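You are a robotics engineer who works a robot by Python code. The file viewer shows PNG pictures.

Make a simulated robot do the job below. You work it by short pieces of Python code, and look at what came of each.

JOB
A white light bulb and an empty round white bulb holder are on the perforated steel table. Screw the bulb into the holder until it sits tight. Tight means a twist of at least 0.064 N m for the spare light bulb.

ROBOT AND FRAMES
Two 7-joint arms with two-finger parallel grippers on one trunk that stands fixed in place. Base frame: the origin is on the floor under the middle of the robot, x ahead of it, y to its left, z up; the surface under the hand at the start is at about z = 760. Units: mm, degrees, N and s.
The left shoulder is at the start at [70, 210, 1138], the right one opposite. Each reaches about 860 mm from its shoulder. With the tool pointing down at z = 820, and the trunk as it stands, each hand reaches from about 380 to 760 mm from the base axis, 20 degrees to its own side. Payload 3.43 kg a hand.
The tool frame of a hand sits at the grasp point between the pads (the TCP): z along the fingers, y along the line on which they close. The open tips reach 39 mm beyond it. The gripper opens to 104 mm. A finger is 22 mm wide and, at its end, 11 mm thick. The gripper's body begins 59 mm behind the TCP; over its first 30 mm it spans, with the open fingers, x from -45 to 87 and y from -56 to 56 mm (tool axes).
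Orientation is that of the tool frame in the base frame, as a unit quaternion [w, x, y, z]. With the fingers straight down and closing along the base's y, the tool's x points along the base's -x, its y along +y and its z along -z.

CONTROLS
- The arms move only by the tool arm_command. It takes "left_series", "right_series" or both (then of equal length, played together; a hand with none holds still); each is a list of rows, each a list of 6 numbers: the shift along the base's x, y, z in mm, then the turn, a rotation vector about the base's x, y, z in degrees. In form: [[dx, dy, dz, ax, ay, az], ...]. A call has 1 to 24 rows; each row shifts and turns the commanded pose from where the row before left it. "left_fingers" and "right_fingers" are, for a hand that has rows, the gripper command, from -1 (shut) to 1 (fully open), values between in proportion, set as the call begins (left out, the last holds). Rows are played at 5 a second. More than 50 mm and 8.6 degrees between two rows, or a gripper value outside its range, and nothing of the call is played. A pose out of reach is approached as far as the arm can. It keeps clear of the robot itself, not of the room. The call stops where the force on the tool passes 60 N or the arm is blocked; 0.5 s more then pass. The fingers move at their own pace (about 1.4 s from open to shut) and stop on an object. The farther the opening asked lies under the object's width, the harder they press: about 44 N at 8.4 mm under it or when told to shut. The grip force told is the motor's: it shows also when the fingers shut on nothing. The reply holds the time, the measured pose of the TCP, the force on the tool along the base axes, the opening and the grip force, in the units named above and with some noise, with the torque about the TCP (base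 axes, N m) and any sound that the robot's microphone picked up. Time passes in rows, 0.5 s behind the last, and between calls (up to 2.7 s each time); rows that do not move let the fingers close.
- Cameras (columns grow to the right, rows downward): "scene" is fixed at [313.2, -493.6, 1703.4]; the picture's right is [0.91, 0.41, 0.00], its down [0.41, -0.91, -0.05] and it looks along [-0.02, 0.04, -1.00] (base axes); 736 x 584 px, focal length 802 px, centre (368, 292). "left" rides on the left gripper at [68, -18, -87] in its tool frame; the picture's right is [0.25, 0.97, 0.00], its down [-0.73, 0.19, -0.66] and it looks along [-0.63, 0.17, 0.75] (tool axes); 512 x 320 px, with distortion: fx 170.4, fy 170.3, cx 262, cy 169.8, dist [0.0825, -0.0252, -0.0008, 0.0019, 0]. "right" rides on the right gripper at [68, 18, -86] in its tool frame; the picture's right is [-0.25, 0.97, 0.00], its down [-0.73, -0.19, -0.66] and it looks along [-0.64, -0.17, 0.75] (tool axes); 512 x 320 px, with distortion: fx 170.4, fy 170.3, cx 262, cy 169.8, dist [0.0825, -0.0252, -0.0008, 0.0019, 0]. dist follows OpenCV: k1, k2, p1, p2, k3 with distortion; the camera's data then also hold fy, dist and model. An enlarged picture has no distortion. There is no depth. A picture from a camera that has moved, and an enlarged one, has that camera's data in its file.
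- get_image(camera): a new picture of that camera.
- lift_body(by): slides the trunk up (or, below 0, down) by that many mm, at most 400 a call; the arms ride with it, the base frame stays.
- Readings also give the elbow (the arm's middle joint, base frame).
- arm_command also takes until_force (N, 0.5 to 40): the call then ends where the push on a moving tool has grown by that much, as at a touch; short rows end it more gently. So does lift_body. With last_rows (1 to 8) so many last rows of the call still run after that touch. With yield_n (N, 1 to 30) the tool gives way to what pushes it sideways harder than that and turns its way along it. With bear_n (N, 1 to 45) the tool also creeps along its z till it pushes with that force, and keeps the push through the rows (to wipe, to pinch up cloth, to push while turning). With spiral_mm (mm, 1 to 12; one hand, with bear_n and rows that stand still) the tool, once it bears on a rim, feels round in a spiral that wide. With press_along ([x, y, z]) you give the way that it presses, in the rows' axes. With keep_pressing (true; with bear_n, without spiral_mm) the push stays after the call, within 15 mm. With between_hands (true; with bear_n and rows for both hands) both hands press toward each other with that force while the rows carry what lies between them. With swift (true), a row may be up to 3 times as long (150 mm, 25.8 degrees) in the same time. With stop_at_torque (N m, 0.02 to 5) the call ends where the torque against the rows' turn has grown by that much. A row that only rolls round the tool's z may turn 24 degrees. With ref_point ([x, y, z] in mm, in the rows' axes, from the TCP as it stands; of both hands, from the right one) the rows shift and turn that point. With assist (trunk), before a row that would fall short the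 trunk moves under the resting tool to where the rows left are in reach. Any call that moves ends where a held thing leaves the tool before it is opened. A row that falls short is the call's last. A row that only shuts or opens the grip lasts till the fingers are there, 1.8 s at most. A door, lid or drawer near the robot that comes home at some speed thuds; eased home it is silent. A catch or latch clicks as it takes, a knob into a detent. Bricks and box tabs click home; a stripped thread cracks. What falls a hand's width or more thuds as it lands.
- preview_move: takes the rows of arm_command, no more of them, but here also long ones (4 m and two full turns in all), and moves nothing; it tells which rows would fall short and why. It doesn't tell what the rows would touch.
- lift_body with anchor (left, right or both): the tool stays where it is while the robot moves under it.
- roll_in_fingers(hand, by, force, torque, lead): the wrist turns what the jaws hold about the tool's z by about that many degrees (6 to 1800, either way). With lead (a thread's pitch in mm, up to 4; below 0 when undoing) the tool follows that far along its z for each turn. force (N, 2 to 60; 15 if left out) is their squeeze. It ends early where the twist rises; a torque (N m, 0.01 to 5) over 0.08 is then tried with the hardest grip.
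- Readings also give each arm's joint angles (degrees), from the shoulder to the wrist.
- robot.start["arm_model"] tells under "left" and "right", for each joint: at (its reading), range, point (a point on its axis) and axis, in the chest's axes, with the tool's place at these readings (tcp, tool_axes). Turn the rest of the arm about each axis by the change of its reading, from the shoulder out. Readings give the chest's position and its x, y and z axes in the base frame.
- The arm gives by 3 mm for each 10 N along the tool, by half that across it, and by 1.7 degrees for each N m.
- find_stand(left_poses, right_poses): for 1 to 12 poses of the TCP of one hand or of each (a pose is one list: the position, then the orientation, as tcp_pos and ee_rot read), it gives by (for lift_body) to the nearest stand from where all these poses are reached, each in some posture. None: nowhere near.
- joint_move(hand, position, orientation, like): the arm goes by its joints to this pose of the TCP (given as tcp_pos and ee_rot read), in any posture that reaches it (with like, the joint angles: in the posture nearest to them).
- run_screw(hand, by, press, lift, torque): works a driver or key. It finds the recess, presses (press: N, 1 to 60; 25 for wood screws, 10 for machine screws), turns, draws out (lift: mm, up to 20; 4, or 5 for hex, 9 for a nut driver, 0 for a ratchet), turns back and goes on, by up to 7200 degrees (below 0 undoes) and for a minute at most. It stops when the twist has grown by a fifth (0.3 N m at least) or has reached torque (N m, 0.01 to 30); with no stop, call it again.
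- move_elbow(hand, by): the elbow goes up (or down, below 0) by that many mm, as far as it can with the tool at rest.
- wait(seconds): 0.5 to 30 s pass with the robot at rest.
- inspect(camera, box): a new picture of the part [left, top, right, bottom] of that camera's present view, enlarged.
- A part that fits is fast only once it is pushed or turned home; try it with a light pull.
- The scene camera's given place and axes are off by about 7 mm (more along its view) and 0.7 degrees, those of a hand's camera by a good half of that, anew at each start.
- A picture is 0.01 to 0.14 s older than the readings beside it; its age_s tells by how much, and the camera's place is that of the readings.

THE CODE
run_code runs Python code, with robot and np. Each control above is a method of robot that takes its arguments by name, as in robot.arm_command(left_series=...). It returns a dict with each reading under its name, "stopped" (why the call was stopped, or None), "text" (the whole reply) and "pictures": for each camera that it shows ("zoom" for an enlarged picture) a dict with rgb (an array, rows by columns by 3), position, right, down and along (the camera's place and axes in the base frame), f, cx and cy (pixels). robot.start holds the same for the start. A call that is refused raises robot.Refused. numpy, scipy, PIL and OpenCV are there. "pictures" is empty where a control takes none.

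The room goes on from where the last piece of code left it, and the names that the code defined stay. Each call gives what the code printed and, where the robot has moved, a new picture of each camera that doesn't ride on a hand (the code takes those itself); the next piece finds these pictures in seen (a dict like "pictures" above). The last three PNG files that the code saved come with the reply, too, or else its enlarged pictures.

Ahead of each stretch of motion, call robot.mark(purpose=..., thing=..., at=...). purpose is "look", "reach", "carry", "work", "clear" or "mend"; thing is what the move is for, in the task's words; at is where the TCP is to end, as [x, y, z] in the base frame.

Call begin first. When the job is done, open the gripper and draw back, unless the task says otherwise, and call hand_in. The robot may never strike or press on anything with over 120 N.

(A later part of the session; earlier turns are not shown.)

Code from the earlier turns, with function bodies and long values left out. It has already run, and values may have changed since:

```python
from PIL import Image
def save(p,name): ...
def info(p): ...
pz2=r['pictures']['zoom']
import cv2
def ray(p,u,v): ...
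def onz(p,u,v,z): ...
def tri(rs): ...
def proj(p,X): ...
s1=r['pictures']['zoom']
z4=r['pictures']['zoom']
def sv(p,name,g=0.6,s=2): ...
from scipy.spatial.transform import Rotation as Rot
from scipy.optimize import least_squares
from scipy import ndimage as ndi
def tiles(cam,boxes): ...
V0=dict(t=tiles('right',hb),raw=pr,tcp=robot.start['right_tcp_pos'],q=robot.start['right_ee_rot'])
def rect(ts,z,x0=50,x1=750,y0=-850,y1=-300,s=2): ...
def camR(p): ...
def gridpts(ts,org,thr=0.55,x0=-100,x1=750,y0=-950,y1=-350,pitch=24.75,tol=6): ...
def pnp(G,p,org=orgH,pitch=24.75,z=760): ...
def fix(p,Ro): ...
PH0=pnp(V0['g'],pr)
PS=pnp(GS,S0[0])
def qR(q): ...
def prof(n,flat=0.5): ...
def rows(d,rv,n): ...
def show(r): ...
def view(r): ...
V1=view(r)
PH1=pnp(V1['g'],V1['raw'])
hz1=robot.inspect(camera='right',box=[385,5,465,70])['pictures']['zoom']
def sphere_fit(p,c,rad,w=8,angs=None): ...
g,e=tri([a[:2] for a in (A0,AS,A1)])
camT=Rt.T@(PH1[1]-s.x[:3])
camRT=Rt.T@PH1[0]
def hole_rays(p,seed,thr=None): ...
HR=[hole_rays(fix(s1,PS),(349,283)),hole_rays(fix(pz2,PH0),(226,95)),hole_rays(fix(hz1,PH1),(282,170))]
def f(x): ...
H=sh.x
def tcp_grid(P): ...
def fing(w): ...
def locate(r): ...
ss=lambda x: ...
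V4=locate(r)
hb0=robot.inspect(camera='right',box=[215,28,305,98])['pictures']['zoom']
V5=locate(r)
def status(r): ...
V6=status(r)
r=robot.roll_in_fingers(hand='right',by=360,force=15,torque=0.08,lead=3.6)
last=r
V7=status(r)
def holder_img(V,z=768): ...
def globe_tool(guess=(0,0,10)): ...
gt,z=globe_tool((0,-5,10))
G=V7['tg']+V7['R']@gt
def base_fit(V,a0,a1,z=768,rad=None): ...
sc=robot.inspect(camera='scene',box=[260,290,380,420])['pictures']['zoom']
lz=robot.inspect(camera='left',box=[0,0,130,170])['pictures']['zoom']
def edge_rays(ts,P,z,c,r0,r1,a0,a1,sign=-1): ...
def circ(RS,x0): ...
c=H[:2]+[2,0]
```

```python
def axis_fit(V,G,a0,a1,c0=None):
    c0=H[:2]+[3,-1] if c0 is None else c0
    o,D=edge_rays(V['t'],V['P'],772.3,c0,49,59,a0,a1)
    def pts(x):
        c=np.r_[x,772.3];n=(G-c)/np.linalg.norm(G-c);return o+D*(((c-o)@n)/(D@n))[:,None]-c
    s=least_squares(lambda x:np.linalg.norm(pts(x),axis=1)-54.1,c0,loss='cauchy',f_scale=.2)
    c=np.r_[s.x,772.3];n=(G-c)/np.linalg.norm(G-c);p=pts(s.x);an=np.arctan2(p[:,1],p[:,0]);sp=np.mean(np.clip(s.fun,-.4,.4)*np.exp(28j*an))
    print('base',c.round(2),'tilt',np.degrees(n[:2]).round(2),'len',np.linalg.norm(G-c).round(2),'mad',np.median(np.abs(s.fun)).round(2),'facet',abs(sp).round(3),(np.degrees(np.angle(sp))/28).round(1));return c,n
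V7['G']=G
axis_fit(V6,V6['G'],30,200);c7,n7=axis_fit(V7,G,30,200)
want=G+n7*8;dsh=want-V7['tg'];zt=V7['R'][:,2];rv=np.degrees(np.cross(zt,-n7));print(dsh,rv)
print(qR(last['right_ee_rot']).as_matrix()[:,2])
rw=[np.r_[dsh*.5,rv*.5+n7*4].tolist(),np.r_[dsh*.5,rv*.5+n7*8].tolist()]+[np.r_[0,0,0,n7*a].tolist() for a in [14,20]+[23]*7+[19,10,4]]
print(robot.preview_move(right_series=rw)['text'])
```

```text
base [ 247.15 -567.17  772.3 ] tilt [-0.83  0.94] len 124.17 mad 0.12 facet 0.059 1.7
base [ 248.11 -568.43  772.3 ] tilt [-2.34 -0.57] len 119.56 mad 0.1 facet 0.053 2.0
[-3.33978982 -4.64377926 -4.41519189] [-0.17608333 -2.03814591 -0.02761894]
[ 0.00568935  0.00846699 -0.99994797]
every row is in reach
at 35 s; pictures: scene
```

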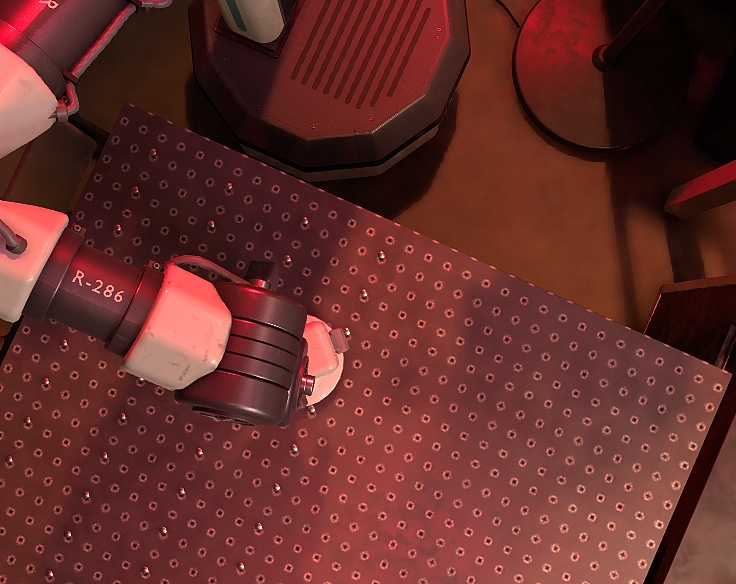

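```python
rv=np.array([0.25,-2.15,0])
Rtilt=Rot.from_rotvec(np.radians(rv));Rab=Rot.from_rotvec(np.radians(n7*12))*Rtilt;rab=np.degrees(Rab.as_rotvec())
rw=[np.r_[dsh*.55,rab*.4].tolist(),np.r_[dsh*.45,rab*.6].tolist()]+[np.r_[0,0,0,n7*a].tolist() for a in [14,20]+[23]*7+[19,10,4]]
robot.mark(purpose='work',thing='light bulb',at=(np.array(last['right_tcp_pos'])+dsh).tolist())
r=robot.arm_command(right_series=rw);show(r);last=r
V8=status(r);c8,n8=axis_fit(V8,V8['G'],-90,80)
```

```text
{'stopped': None, 'time_s': 38.2, 'right_tcp_pos': [242.1, -569.8, 899.4], 'right_ee_rot': [0.001, 0.991, 0.133, 0.022], 'right_contact_force': [0.6, 0.7, 0.2], 'right_torque': [0.0, -0.01, 0.02], 'right_gripper_width': 104.0, 'right_grip_force': 0.0, 'right_joint angles': [11.5, 124.0, -49.7, 116.4, -42.1, 15.3, -90.2], 'right_elbow': [52.5, -516.2, 1320.6], "right joints allow a turn about the tool's z of": [260.0, -80.0], 'chest position': [2.7, -1.8, 1138.7]}
["right joints allow a turn about the tool's z of: [260.0, -80.0]"]
rot [-0.07  0.16  0.02] dpos [ 0.3 -3.9  1.1] rms 0.19
97 tcp grid [ 243.25 -570.54  900.24] read-grid [-1.1  0.7 -0.8] toolz [ 0.0438  0.0037 -0.999 ] yaw -164.7
n 83 120 rms 0.43
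n 96 120 rms 0.44
n 100 120 rms 0.37
globe in tool [-0.48 -1.41  8.33] globe [ 242.78 -569.27  891.88] globe-hole [-1.7  -2.72 85.36]
base [ 248.26 -568.64  772.3 ] tilt [-2.62 -0.3 ] len 119.71 mad 0.08 facet 0.069 1.6
at 38 s; pictures: scene, a.png
```

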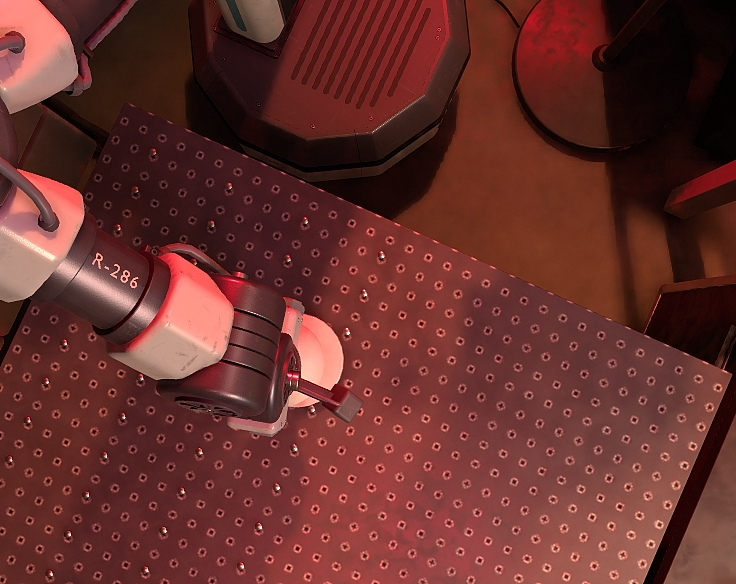

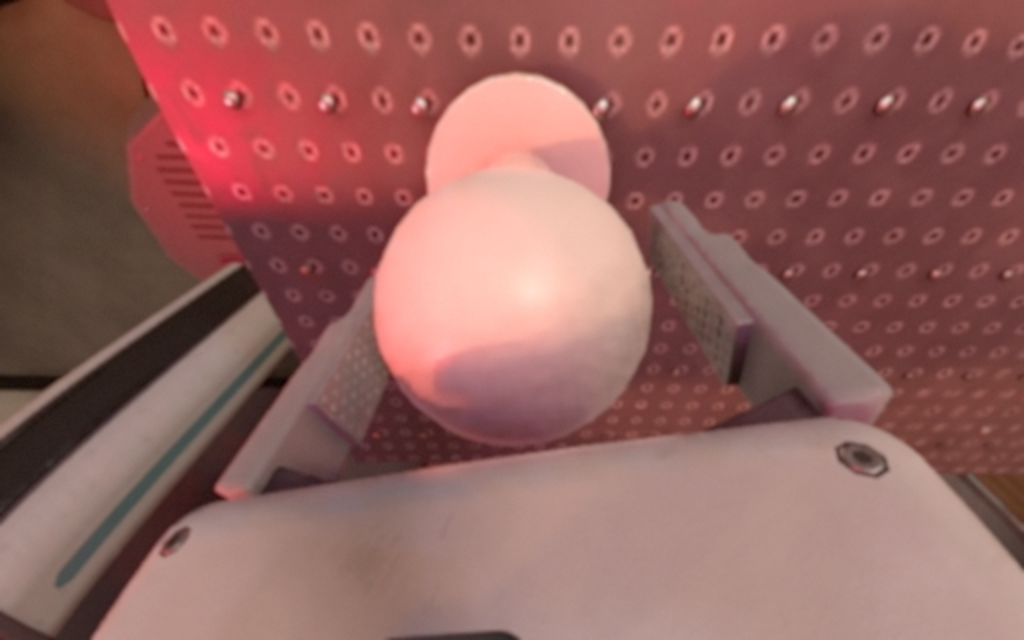

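```python
robot.mark(purpose='work',thing='light bulb',at=[242,-569,895])
r=robot.arm_command(right_series=[[-0.5,0.8,0,0,0,0]]+[[0]*6],right_fingers=fing(84.5));show(r)
nax=-qR(r['right_ee_rot']).as_matrix()[:,2];nax=(nax+n8+n7)/3;nax/=np.linalg.norm(nax);print(nax)
r=robot.arm_command(right_series=[np.r_[0,0,0,-nax*a].tolist() for a in [4,8]+[10]*22],bear_n=6,stop_at_torque=0.1);show(r);last=r
V9=status(r)
def autoaxis(V):
    d=V['P'][1]-V['G'];a=np.degrees(np.arctan2(d[1],d[0]));return axis_fit(V,V['G'],a-85,a+85)
c9,n9=autoaxis(V9)
```

```text
{'stopped': None, 'time_s': 39.4, 'right_tcp_pos': [242.4, -566.8, 899.7], 'right_ee_rot': [0.001, 0.991, 0.133, 0.02], 'right_contact_force': [0.3, -0.8, 2.1], 'right_torque': [-0.07, -0.07, -0.01], 'right_gripper_width': 89.3, 'right_grip_force': 17.2, 'right_joint angles': [11.5, 124.0, -49.7, 116.7, -42.2, 15.1, -90.1], 'right_elbow': [52.5, -516.2, 1320.6], "right joints allow a turn about the tool's z of": [260.0, -80.0], 'chest position': [3.0, -1.9, 1138.7]}
["right joints allow a turn about the tool's z of: [260.0, -80.0]"]
[-0.04220612 -0.0061858   0.99908978]
{'stopped': 'stopped in row 10 (right hand): the torque grew by the amount asked; the commanded pose is now the measured one', 'time_s': 42.2, 'right_tcp_pos': [242.4, -567.3, 899.2], 'right_ee_rot': [-0.015, 0.823, -0.567, 0.013], 'right_contact_force': [-1.3, 0.7, 2.3], 'right_torque': [-0.05, -0.05, -0.01], 'right_gripper_width': 89.3, 'right_grip_force': 16.8, 'right_joint angles': [19.0, 120.2, -49.5, 115.9, -51.0, 14.2, -7.5], 'right_elbow': [38.1, -526.7, 1297.3], "right joints allow a turn about the tool's z of": [180.0, -170.0], 'chest position': [2.4, -2.1, 1138.7]}
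["right joints allow a turn about the tool's z of: [180.0, -170.0]", 'stopped in row 10 (right hand): the torque grew by the amount asked; the commanded pose is now the measured one']
rot [0.17 0.08 0.08] dpos [-1.3 -1.9  1.7] rms 0.18
140 tcp grid [ 242.85 -570.09  899.08] read-grid [-0.4  2.8  0.1] toolz [ 0.0387  0.007  -0.9992] yaw 110.9
n 87 120 rms 0.47
n 98 120 rms 0.44
n 99 120 rms 0.34
globe in tool [-0.81 -0.21  7.86] globe [ 243.06 -569.21  891.22] globe-hole [-1.42 -2.66 84.7 ]
base [ 248.14 -567.86  772.3 ] tilt [-2.45 -0.65] len 119.04 mad 0.09 facet 0.07 -2.5
at 42 s; pictures: scene, a.png
```

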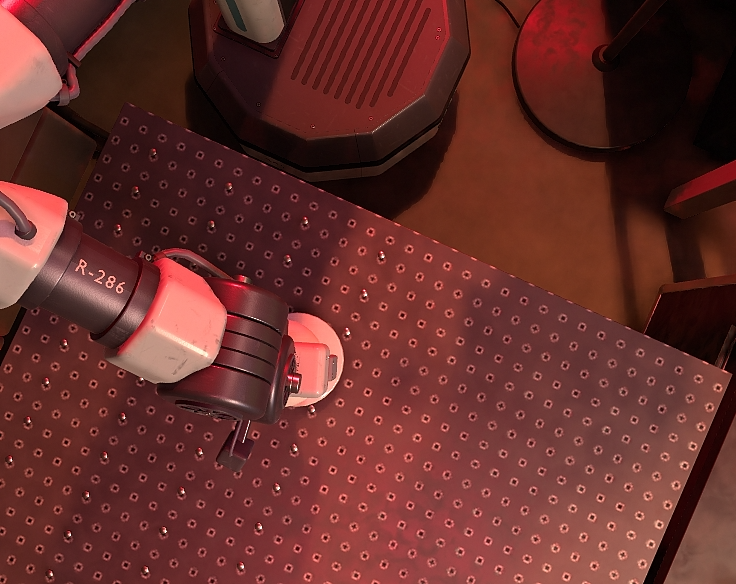

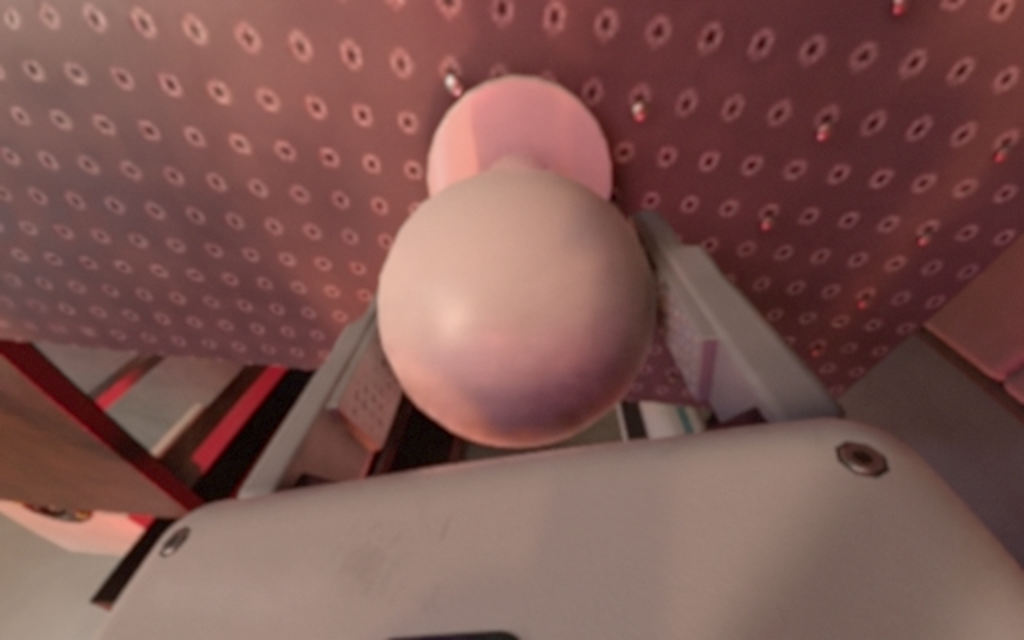

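```python
robot.mark(purpose='work',thing='light bulb',at=[242.4,-568,898.5])
r=robot.arm_command(right_series=[[0]*6]*2+[np.r_[0,0,0,-nax*0.6].tolist()]*8,bear_n=10,stop_at_torque=0.13,keep_pressing=True);show(r);last=r
V10=status(r);c10,n10=autoaxis(V10)
```

```text
{'stopped': 'stopped in row 9 (right hand): the torque grew by the amount asked; the commanded pose is now the measured one', 'time_s': 45.2, 'right_tcp_pos': [242.7, -566.9, 899.3], 'right_ee_rot': [-0.014, 0.81, -0.586, 0.014], 'right_contact_force': [-0.8, -1.0, 0.2], 'right_torque': [-0.06, 0.02, -0.02], 'right_gripper_width': 89.3, 'right_grip_force': 16.9, 'right_joint angles': [19.1, 120.0, -49.3, 116.0, -51.4, 13.9, -4.5], 'right_elbow': [38.1, -526.7, 1297.3], "right joints allow a turn about the tool's z of": [180.0, -170.0], 'chest position': [2.5, -2.1, 1138.6]}
["right joints allow a turn about the tool's z of: [180.0, -170.0]", 'stopped in row 9 (right hand): the torque grew by the amount asked; the commanded pose is now the measured one']
rot [0.23 0.06 0.01] dpos [-1.8 -2.9  2. ] rms 0.19
145 tcp grid [ 243.22 -569.77  899.1 ] read-grid [-0.5  2.9  0.2] toolz [ 0.0374  0.0043 -0.9993] yaw 108.1
n 89 120 rms 0.46
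n 98 120 rms 0.44
n 104 120 rms 0.36
globe in tool [-0.76 -0.14  7.83] globe [ 243.41 -568.97  891.27] globe-hole [-1.07 -2.42 84.74]
base [ 248.3  -567.44  772.3 ] tilt [-2.35 -0.74] len 119.08 mad 0.09 facet 0.071 -3.6
at 45 s; pictures: scene, a.png
```

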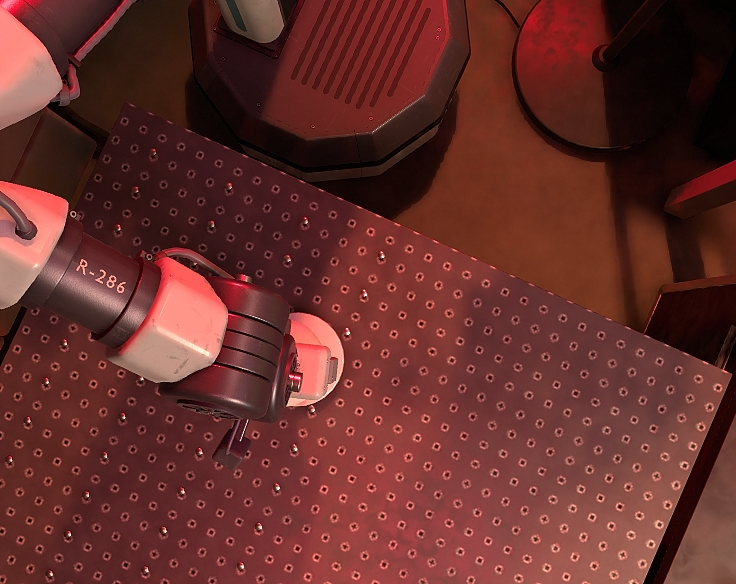

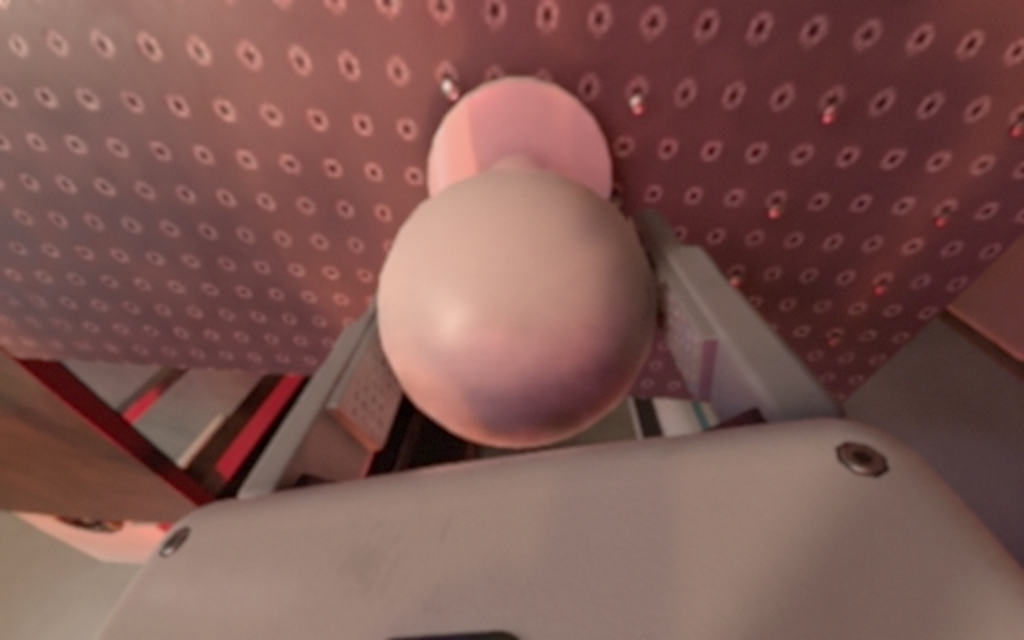

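```python
n0=np.array([-0.041,-0.002,1.]);n0/=np.linalg.norm(n0);e1=np.cross([0,1,0],n0);e1/=np.linalg.norm(e1);e2=np.cross(n0,e1)
def overlay(p,P,circles,gain,crop,s=4):
    q=fix(p,P);im=cv2.resize(np.clip((p['rgb']/255.*gain)**0.8*255,0,255).astype(np.uint8),None,fx=s,fy=s,interpolation=cv2.INTER_CUBIC)
    for c,rad,col in circles:
        for a in np.radians(np.arange(0,360,8)):
            u=(proj(q,c+rad*(np.cos(a)*e1+np.sin(a)*e2))+.5)*s;cv2.circle(im,(int(u[0]),int(u[1])),1,col,-1)
    x,y,w,h_=crop;return im[y*s:(y+h_)*s,x*s:(x+w)*s]
cs=[(H[:3]-n0*d,14.4,col) for d,col in((0,(255,255,255)),(22,(0,255,0)),(25.3,(0,255,255)),(29,(0,0,255)))]
Image.fromarray(np.hstack([overlay(pz2,PH0,cs,2.5,(165,15,130,170)),overlay(hz1,PH1,cs,2.5,(190,85,180,170))])).save('a.png')
cs=[(np.array([g[0],g[1],760+d]),13.2,col) for d,col in((0,(255,255,255)),(25.3,(0,255,255)))]
Image.fromarray(overlay(z4,PH0,cs,2,(160,70,180,170))).save('b.png')
```

```text
at 45 s; pictures: a.png, b.png
```

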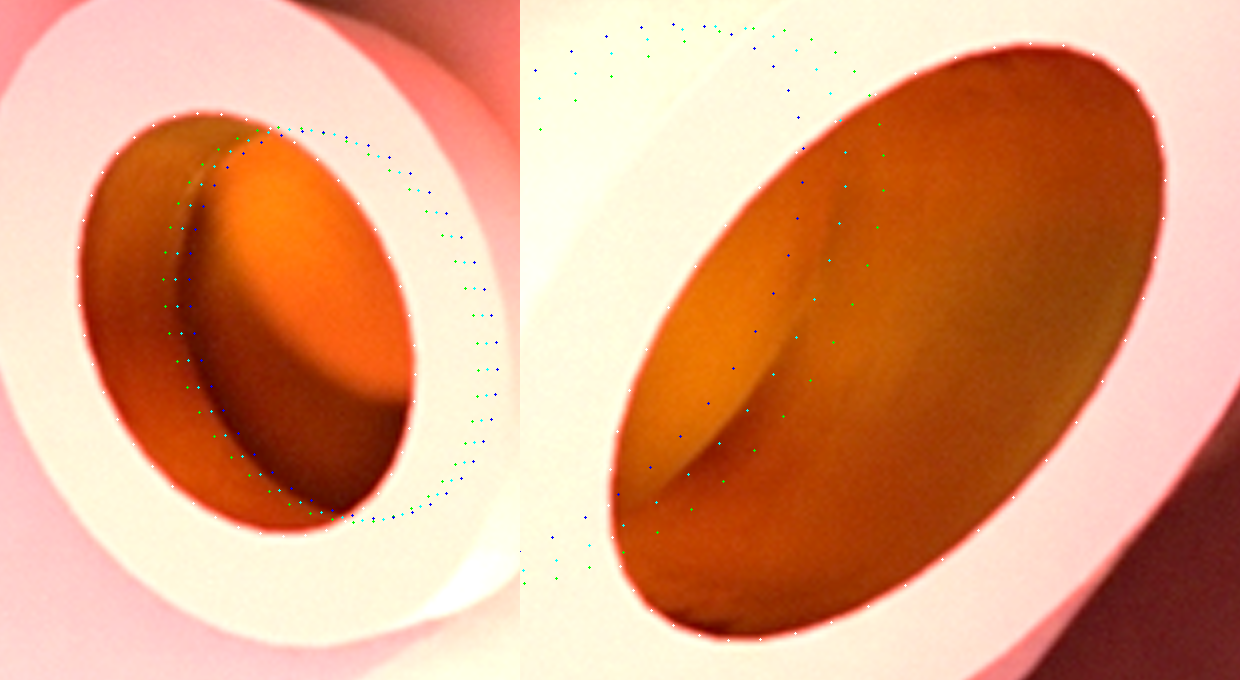

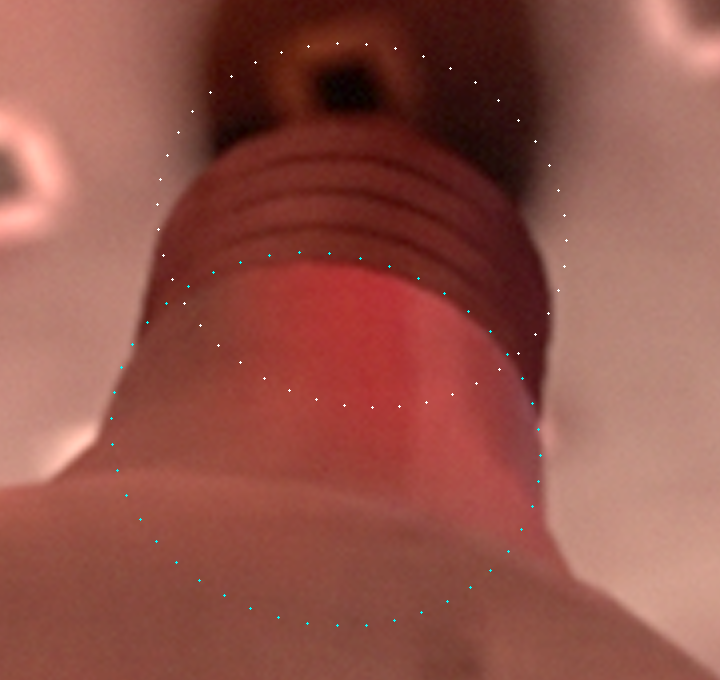

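```python
def avgzoom(cam,box,n=8):
    ps=[robot.inspect(camera=cam,box=box)['pictures']['zoom'] for _ in range(n)];p=dict(ps[0]);p['rgb']=np.mean([q['rgb'] for q in ps],0).round().astype(np.uint8);return p
hb1=avgzoom('right',[210,30,310,100])
def hp(p,P,c,z=773,s=5):
    im=rect([fix(p,P)],z,c[0]-60,c[0]+60,c[1]-60,c[1]+60,s)[:120*s,:120*s].astype(np.float32)
    gq=np.log(im[...,1:].sum(-1)+10);d=cv2.GaussianBlur(gq,(0,0),1.8)-cv2.GaussianBlur(gq,(0,0),7)
    return np.repeat(np.clip(128+d*7000,0,255).astype(np.uint8)[...,None],3,-1)
c0=[246.17,-566.54]
Image.fromarray(np.vstack([np.hstack([hp(s1,PS,c0),hp(pz2,PH0,c0)]),np.hstack([hp(hb0,V4['P'],c0),hp(hb1,V10['P'],c10)])])).save('a.png')
sv(np.vstack([hb0['rgb'],hb1['rgb']]),'b.png',1,2)
```

```text
at 45 s; pictures: a.png, b.png
```

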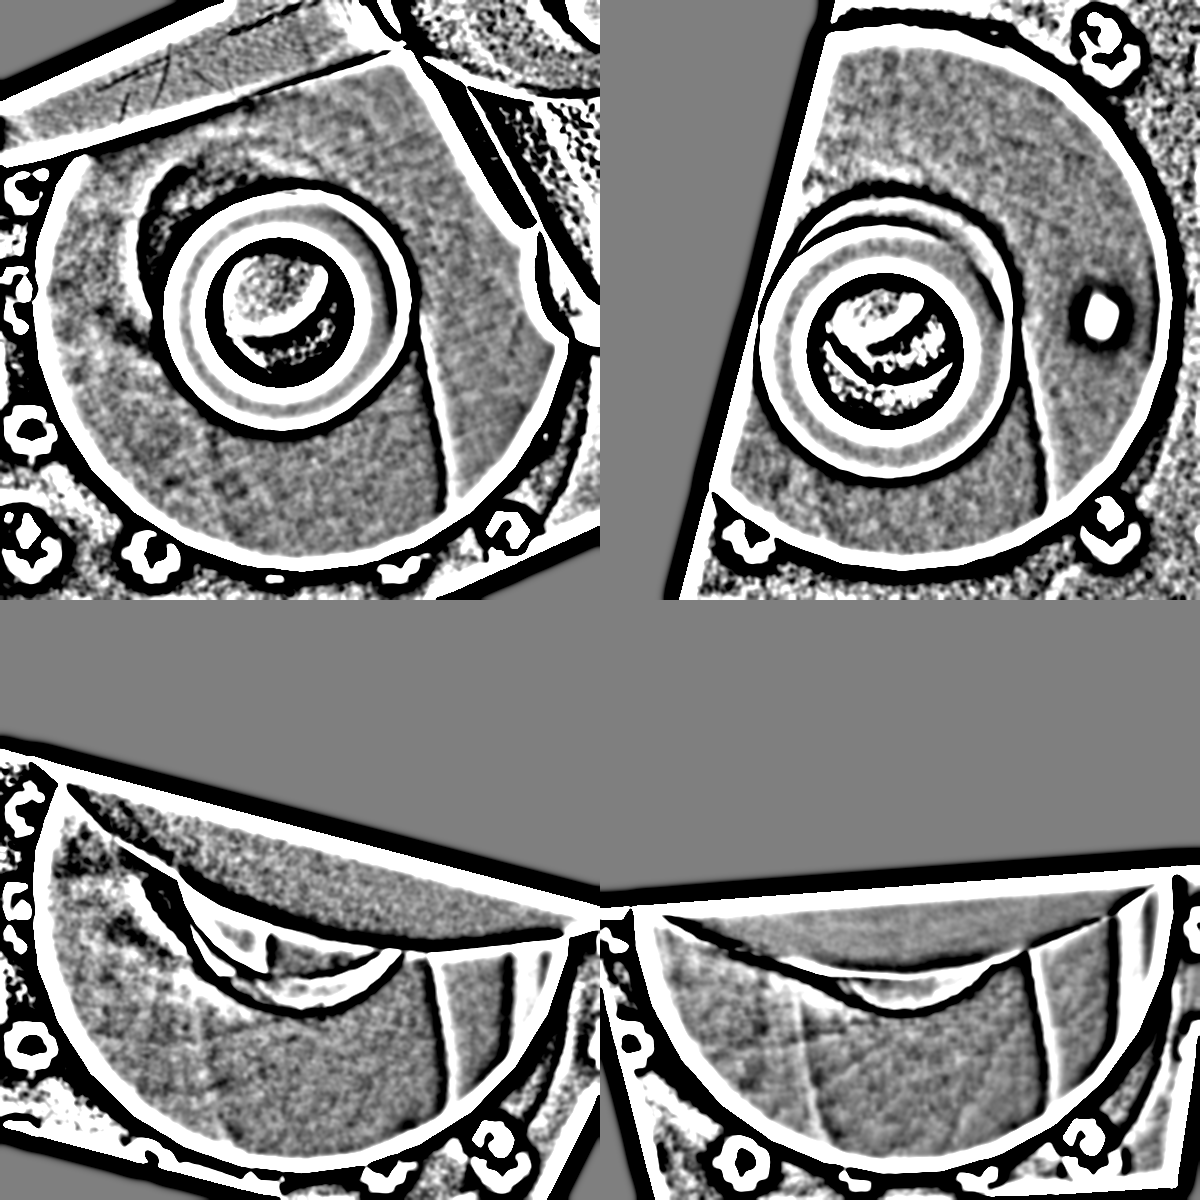

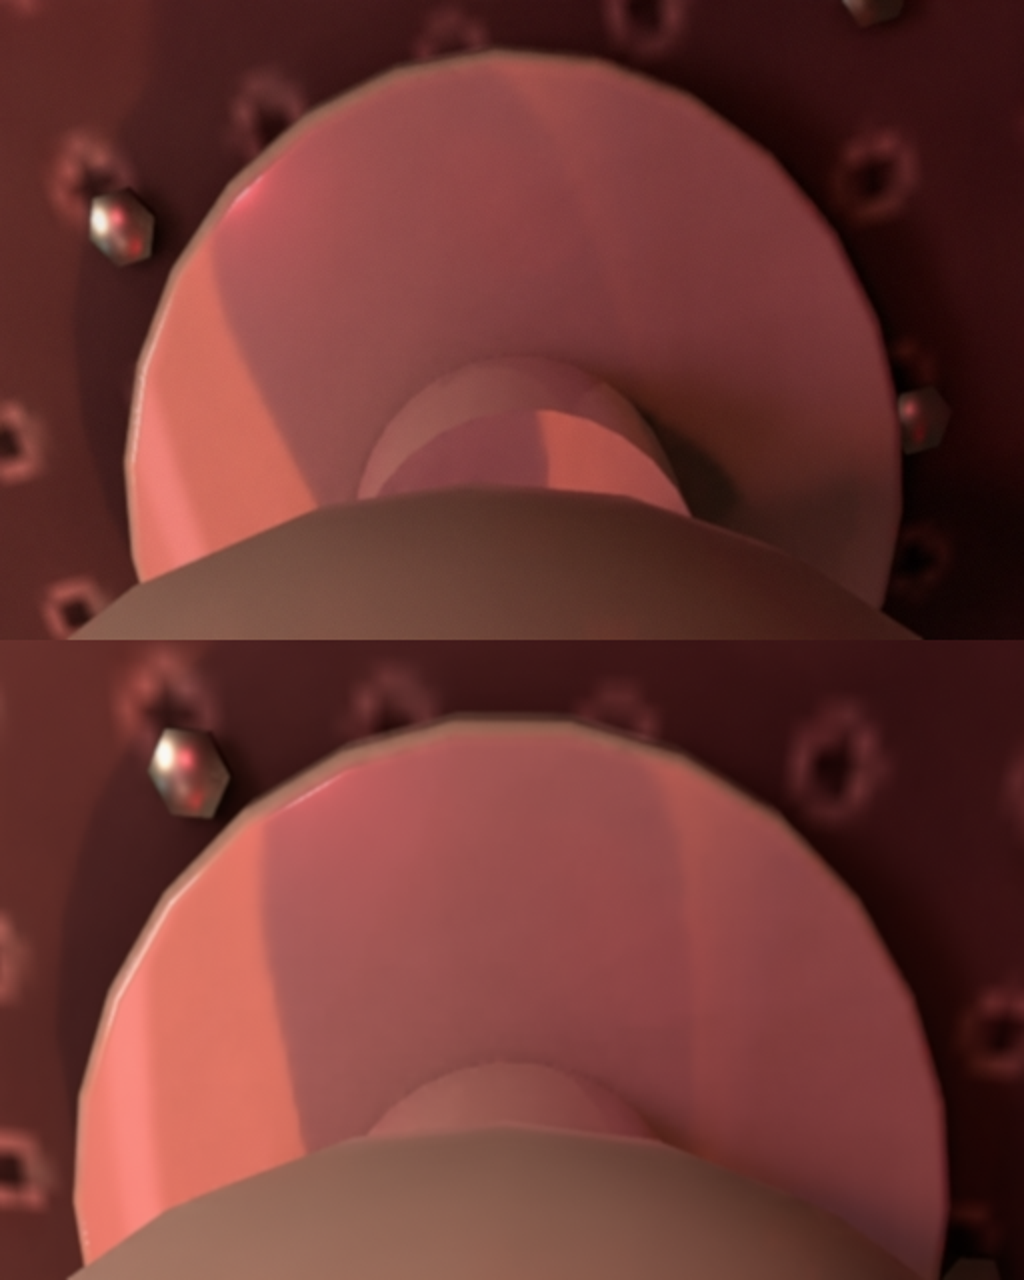

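```python
def facets(o,D,c,n,rad):
    p=o+D*(((c-o)@n)/(D@n))[:,None]-c;an=np.arctan2(p[:,1],p[:,0]);rr=np.linalg.norm(p,axis=1)
    A=np.c_[np.ones_like(an),np.cos(an),np.sin(an)]
    s=least_squares(lambda x:rr-A@x,[rad,0,0],loss='cauchy',f_scale=.15);res=np.clip(s.fun,-.25,.25)
    sp={k:np.mean(res*np.exp(1j*k*an)) for k in range(10,60)};ks=sorted(sp,key=lambda k:-abs(sp[k]))[:4]
    print(s.x.round(2),[(k,abs(sp[k]).round(3),(np.degrees(np.angle(sp[k]))/k).round(1)) for k in ks]);return an,res,sp
facets(*edge_rays([s1],PS,806.5,H,21,24.5,60,330,0),H[:3],n0,22.7)
facets(*edge_rays([hz1],PH1,806.5,H,21,25,0,360,0),H[:3],n0,22.7)
facets(*edge_rays([s1],PS,806.5,H,12,17,0,360,1),H[:3],n0,14.4)
nk=avgzoom('right',[238,68,278,93],16)
a=nk['rgb'].astype(np.float32).sum(-1);d=cv2.GaussianBlur(a,(0,0),1)-cv2.GaussianBlur(a,(0,0),6)
sv(np.repeat(np.clip(128+d*20,0,255).astype(np.uint8)[...,None],3,-1),'a.png',1,2)
```

```text
[22.75  0.13 -0.05] [(32, np.float64(0.023), np.float64(0.5)), (10, np.float64(0.017), np.float64(2.6)), (13, np.float64(0.014), np.float64(-7.3)), (21, np.float64(0.011), np.float64(-0.1))]
[22.77 -0.05  0.05] [(32, np.float64(0.02), np.float64(0.7)), (11, np.float64(0.014), np.float64(13.1)), (10, np.float64(0.013), np.float64(4.3)), (15, np.float64(0.01), np.float64(-0.8))]
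[14.45  0.09 -0.06] [(32, np.float64(0.011), np.float64(0.5)), (59, np.float64(0.003), np.float64(-0.8)), (48, np.float64(0.003), np.float64(-2.0)), (21, np.float64(0.003), np.float64(-0.8))]
at 45 s; pictures: a.png
```

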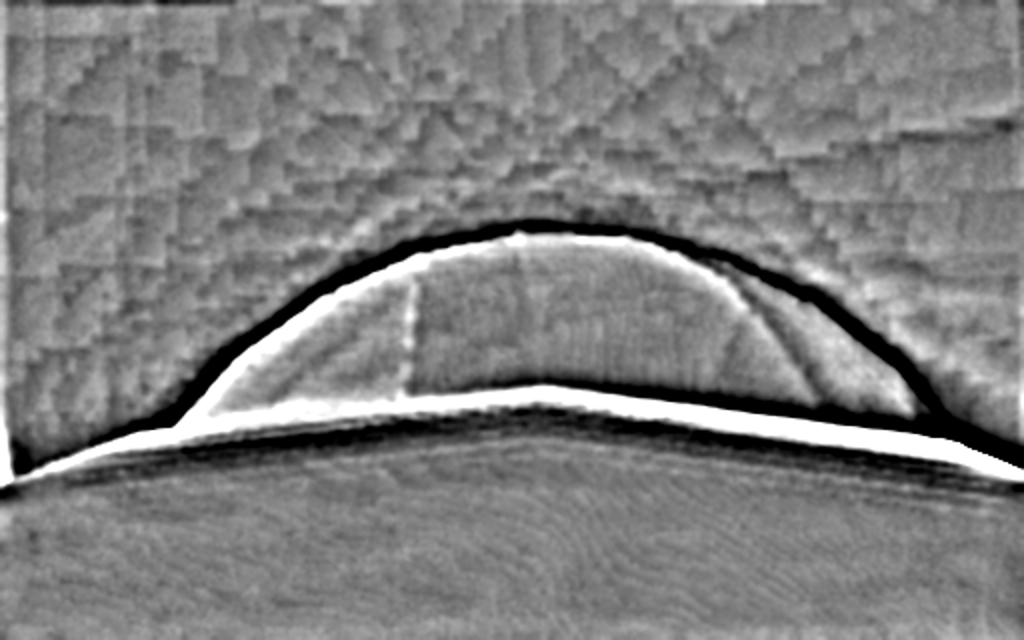

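```python
q=fix(nk,V10['P']);pts=[]
a=cv2.GaussianBlur(nk['rgb'].astype(np.float32).sum(-1),(0,0),1.0)
cc=c10+n10*0.3
for an in np.radians(np.arange(-125,-35,0.5)):
    rs=np.arange(21.5,24.2,0.02);ex=np.array([np.cos(an),np.sin(an),0]);ex-=n10*(ex@n10)
    uv=np.array([proj(q,cc+r_*ex) for r_ in rs]);gr=ndi.gaussian_filter1d(np.gradient(ndi.map_coordinates(a,[uv[:,1],uv[:,0]],order=3)),3)
    pts.append(cc+rs[gr.argmax()]*ex)
D=np.array(pts)-V10['P'][1];D/=np.linalg.norm(D,axis=1)[:,None]
an,res,sp=facets(V10['P'][1],D,cc,n10,22.75);print(abs(sp[32]),np.degrees(np.angle(sp[32]))/32)
for u,v in((414,256),(520,228)):
    o,d=ray(q,u/2,v/2);p=o+d*((cc-o)@n10)/(d@n10)-cc;A=np.degrees(np.arctan2(p[1],p[0]));print(np.linalg.norm(p),A,(A+5.625)%11.25-5.625)
facets(*edge_rays([hb1],V10['P'],772.3,c10,50,58,-165,-5),c10,n10,54.1);
```

```text
[23.58 -0.2   1.42] [(19, np.float64(0.046), np.float64(-5.3)), (20, np.float64(0.042), np.float64(-9.0)), (14, np.float64(0.04), np.float64(10.6)), (31, np.float64(0.04), np.float64(-1.9))]
0.03519792538302541 -4.6797011236295605
21.716429637978685 -69.90238843170195 -2.402388431701951
21.968510708853035 -82.51014354293807 -3.760143542938067
[53.97  0.   -0.13] [(28, np.float64(0.067), np.float64(-3.4)), (27, np.float64(0.05), np.float64(-0.4)), (29, np.float64(0.045), np.float64(6.1)), (56, np.float64(0.02), np.float64(-3.2))]
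at 45 s; pictures: none, as the robot has not moved
```

```python
robot.mark(purpose='clear',thing='light bulb',at=(np.array(last['right_tcp_pos'])+nax*140).tolist())
r=robot.arm_command(right_series=[[0]*6]*2+rows(nax*140,[0,0,0],8),right_fingers=1);show(r);last=r
V11=locate(r);sv(V11['raw'],'a.png',0.7,2)
Gg=V10['G'];u=proj(fix(V11['raw'],V11['P']),Gg)
z=robot.inspect(camera='right',box=[int(u[0]-55),max(0,int(u[1]-60)),int(u[0]+55),int(u[1]+50)])['pictures']['zoom'];q=fix(z,V11['P']);sv(z,'b.png',0.8,2)
d=np.linalg.norm(Gg-V11['P'][1]);o,ax,al=sphere_fit(q,proj(q,Gg),1.13*q['f']*44.33/d,14)
V11['G']=o+ax*44.33/np.sin(al);print(V11['G'],Gg);autoaxis(V11)
```

```text
{'stopped': None, 'time_s': 48.1, 'right_tcp_pos': [235.4, -568.9, 1038.1], 'right_ee_rot': [-0.013, 0.81, -0.587, 0.013], 'right_contact_force': [-0.2, -0.1, 0.6], 'right_torque': [-0.01, 0.01, 0.0], 'right_gripper_width': 104.0, 'right_grip_force': 0.0, 'right_joint angles': [20.3, 135.6, -38.4, 113.3, -59.1, 34.0, -7.9], 'right_elbow': [9.8, -469.9, 1371.9], "right joints allow a turn about the tool's z of": [180.0, -170.0], 'chest position': [2.6, -1.8, 1138.7]}
["right joints allow a turn about the tool's z of: [180.0, -170.0]"]
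rot [0.17 0.04 0.11] dpos [-3.3 -1.6  0.4] rms 0.17
252 tcp grid [ 236.11 -570.47 1037.26] read-grid [-0.7  1.6  0.8] toolz [ 0.0372  0.004  -0.9993] yaw 108.1
n 105 120 rms 0.29
[ 242.86273063 -567.86123247  891.2248933 ] [ 243.40909438 -568.96781169  891.26980241]
base [ 248.3  -567.43  772.3 ] tilt [-2.62 -0.21] len 119.05 mad 0.09 facet 0.055 -3.5
at 48 s; pictures: scene, a.png, b.png
```

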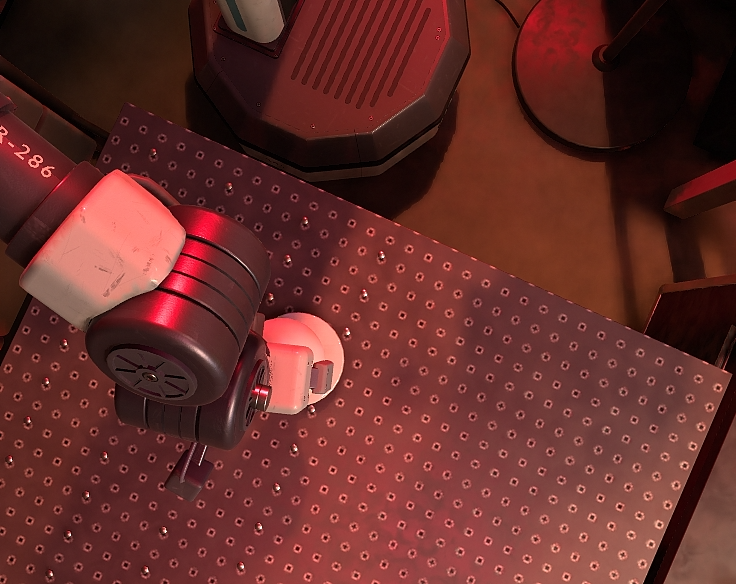

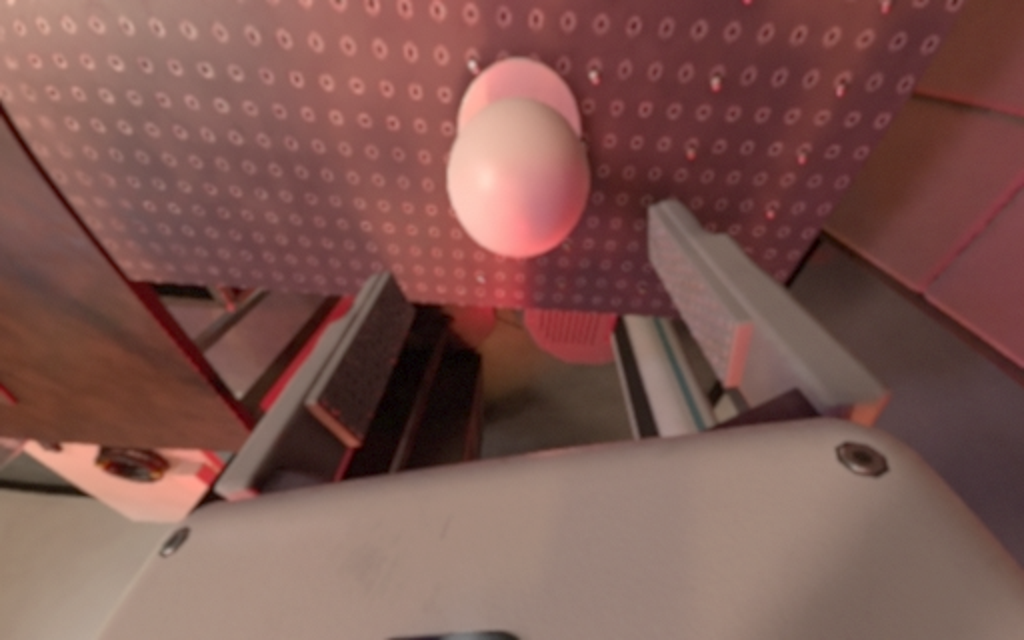

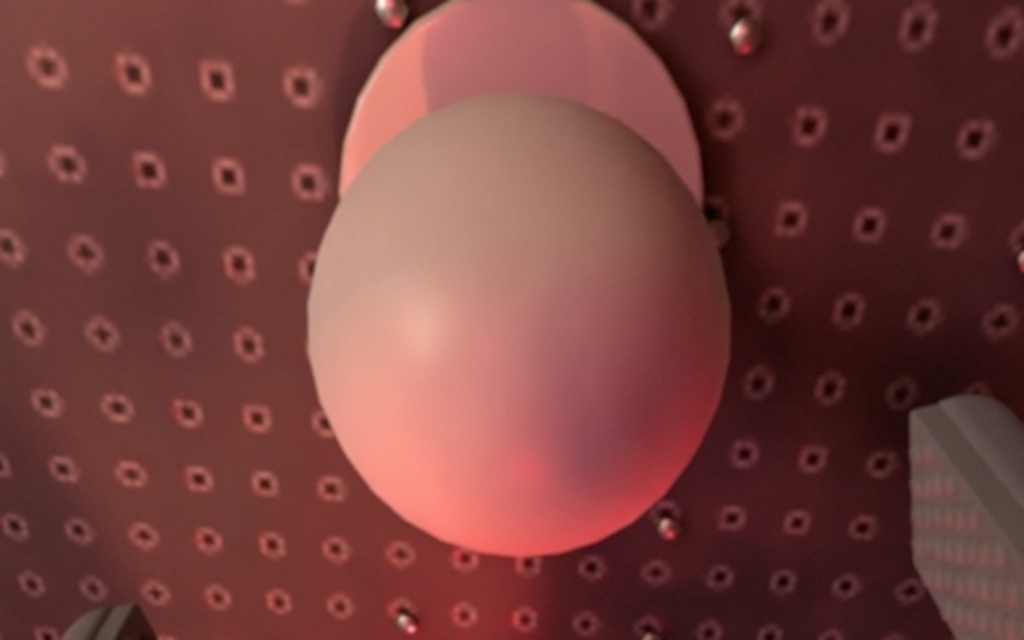

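Request:
hand_in()

```text
Handed in.
```

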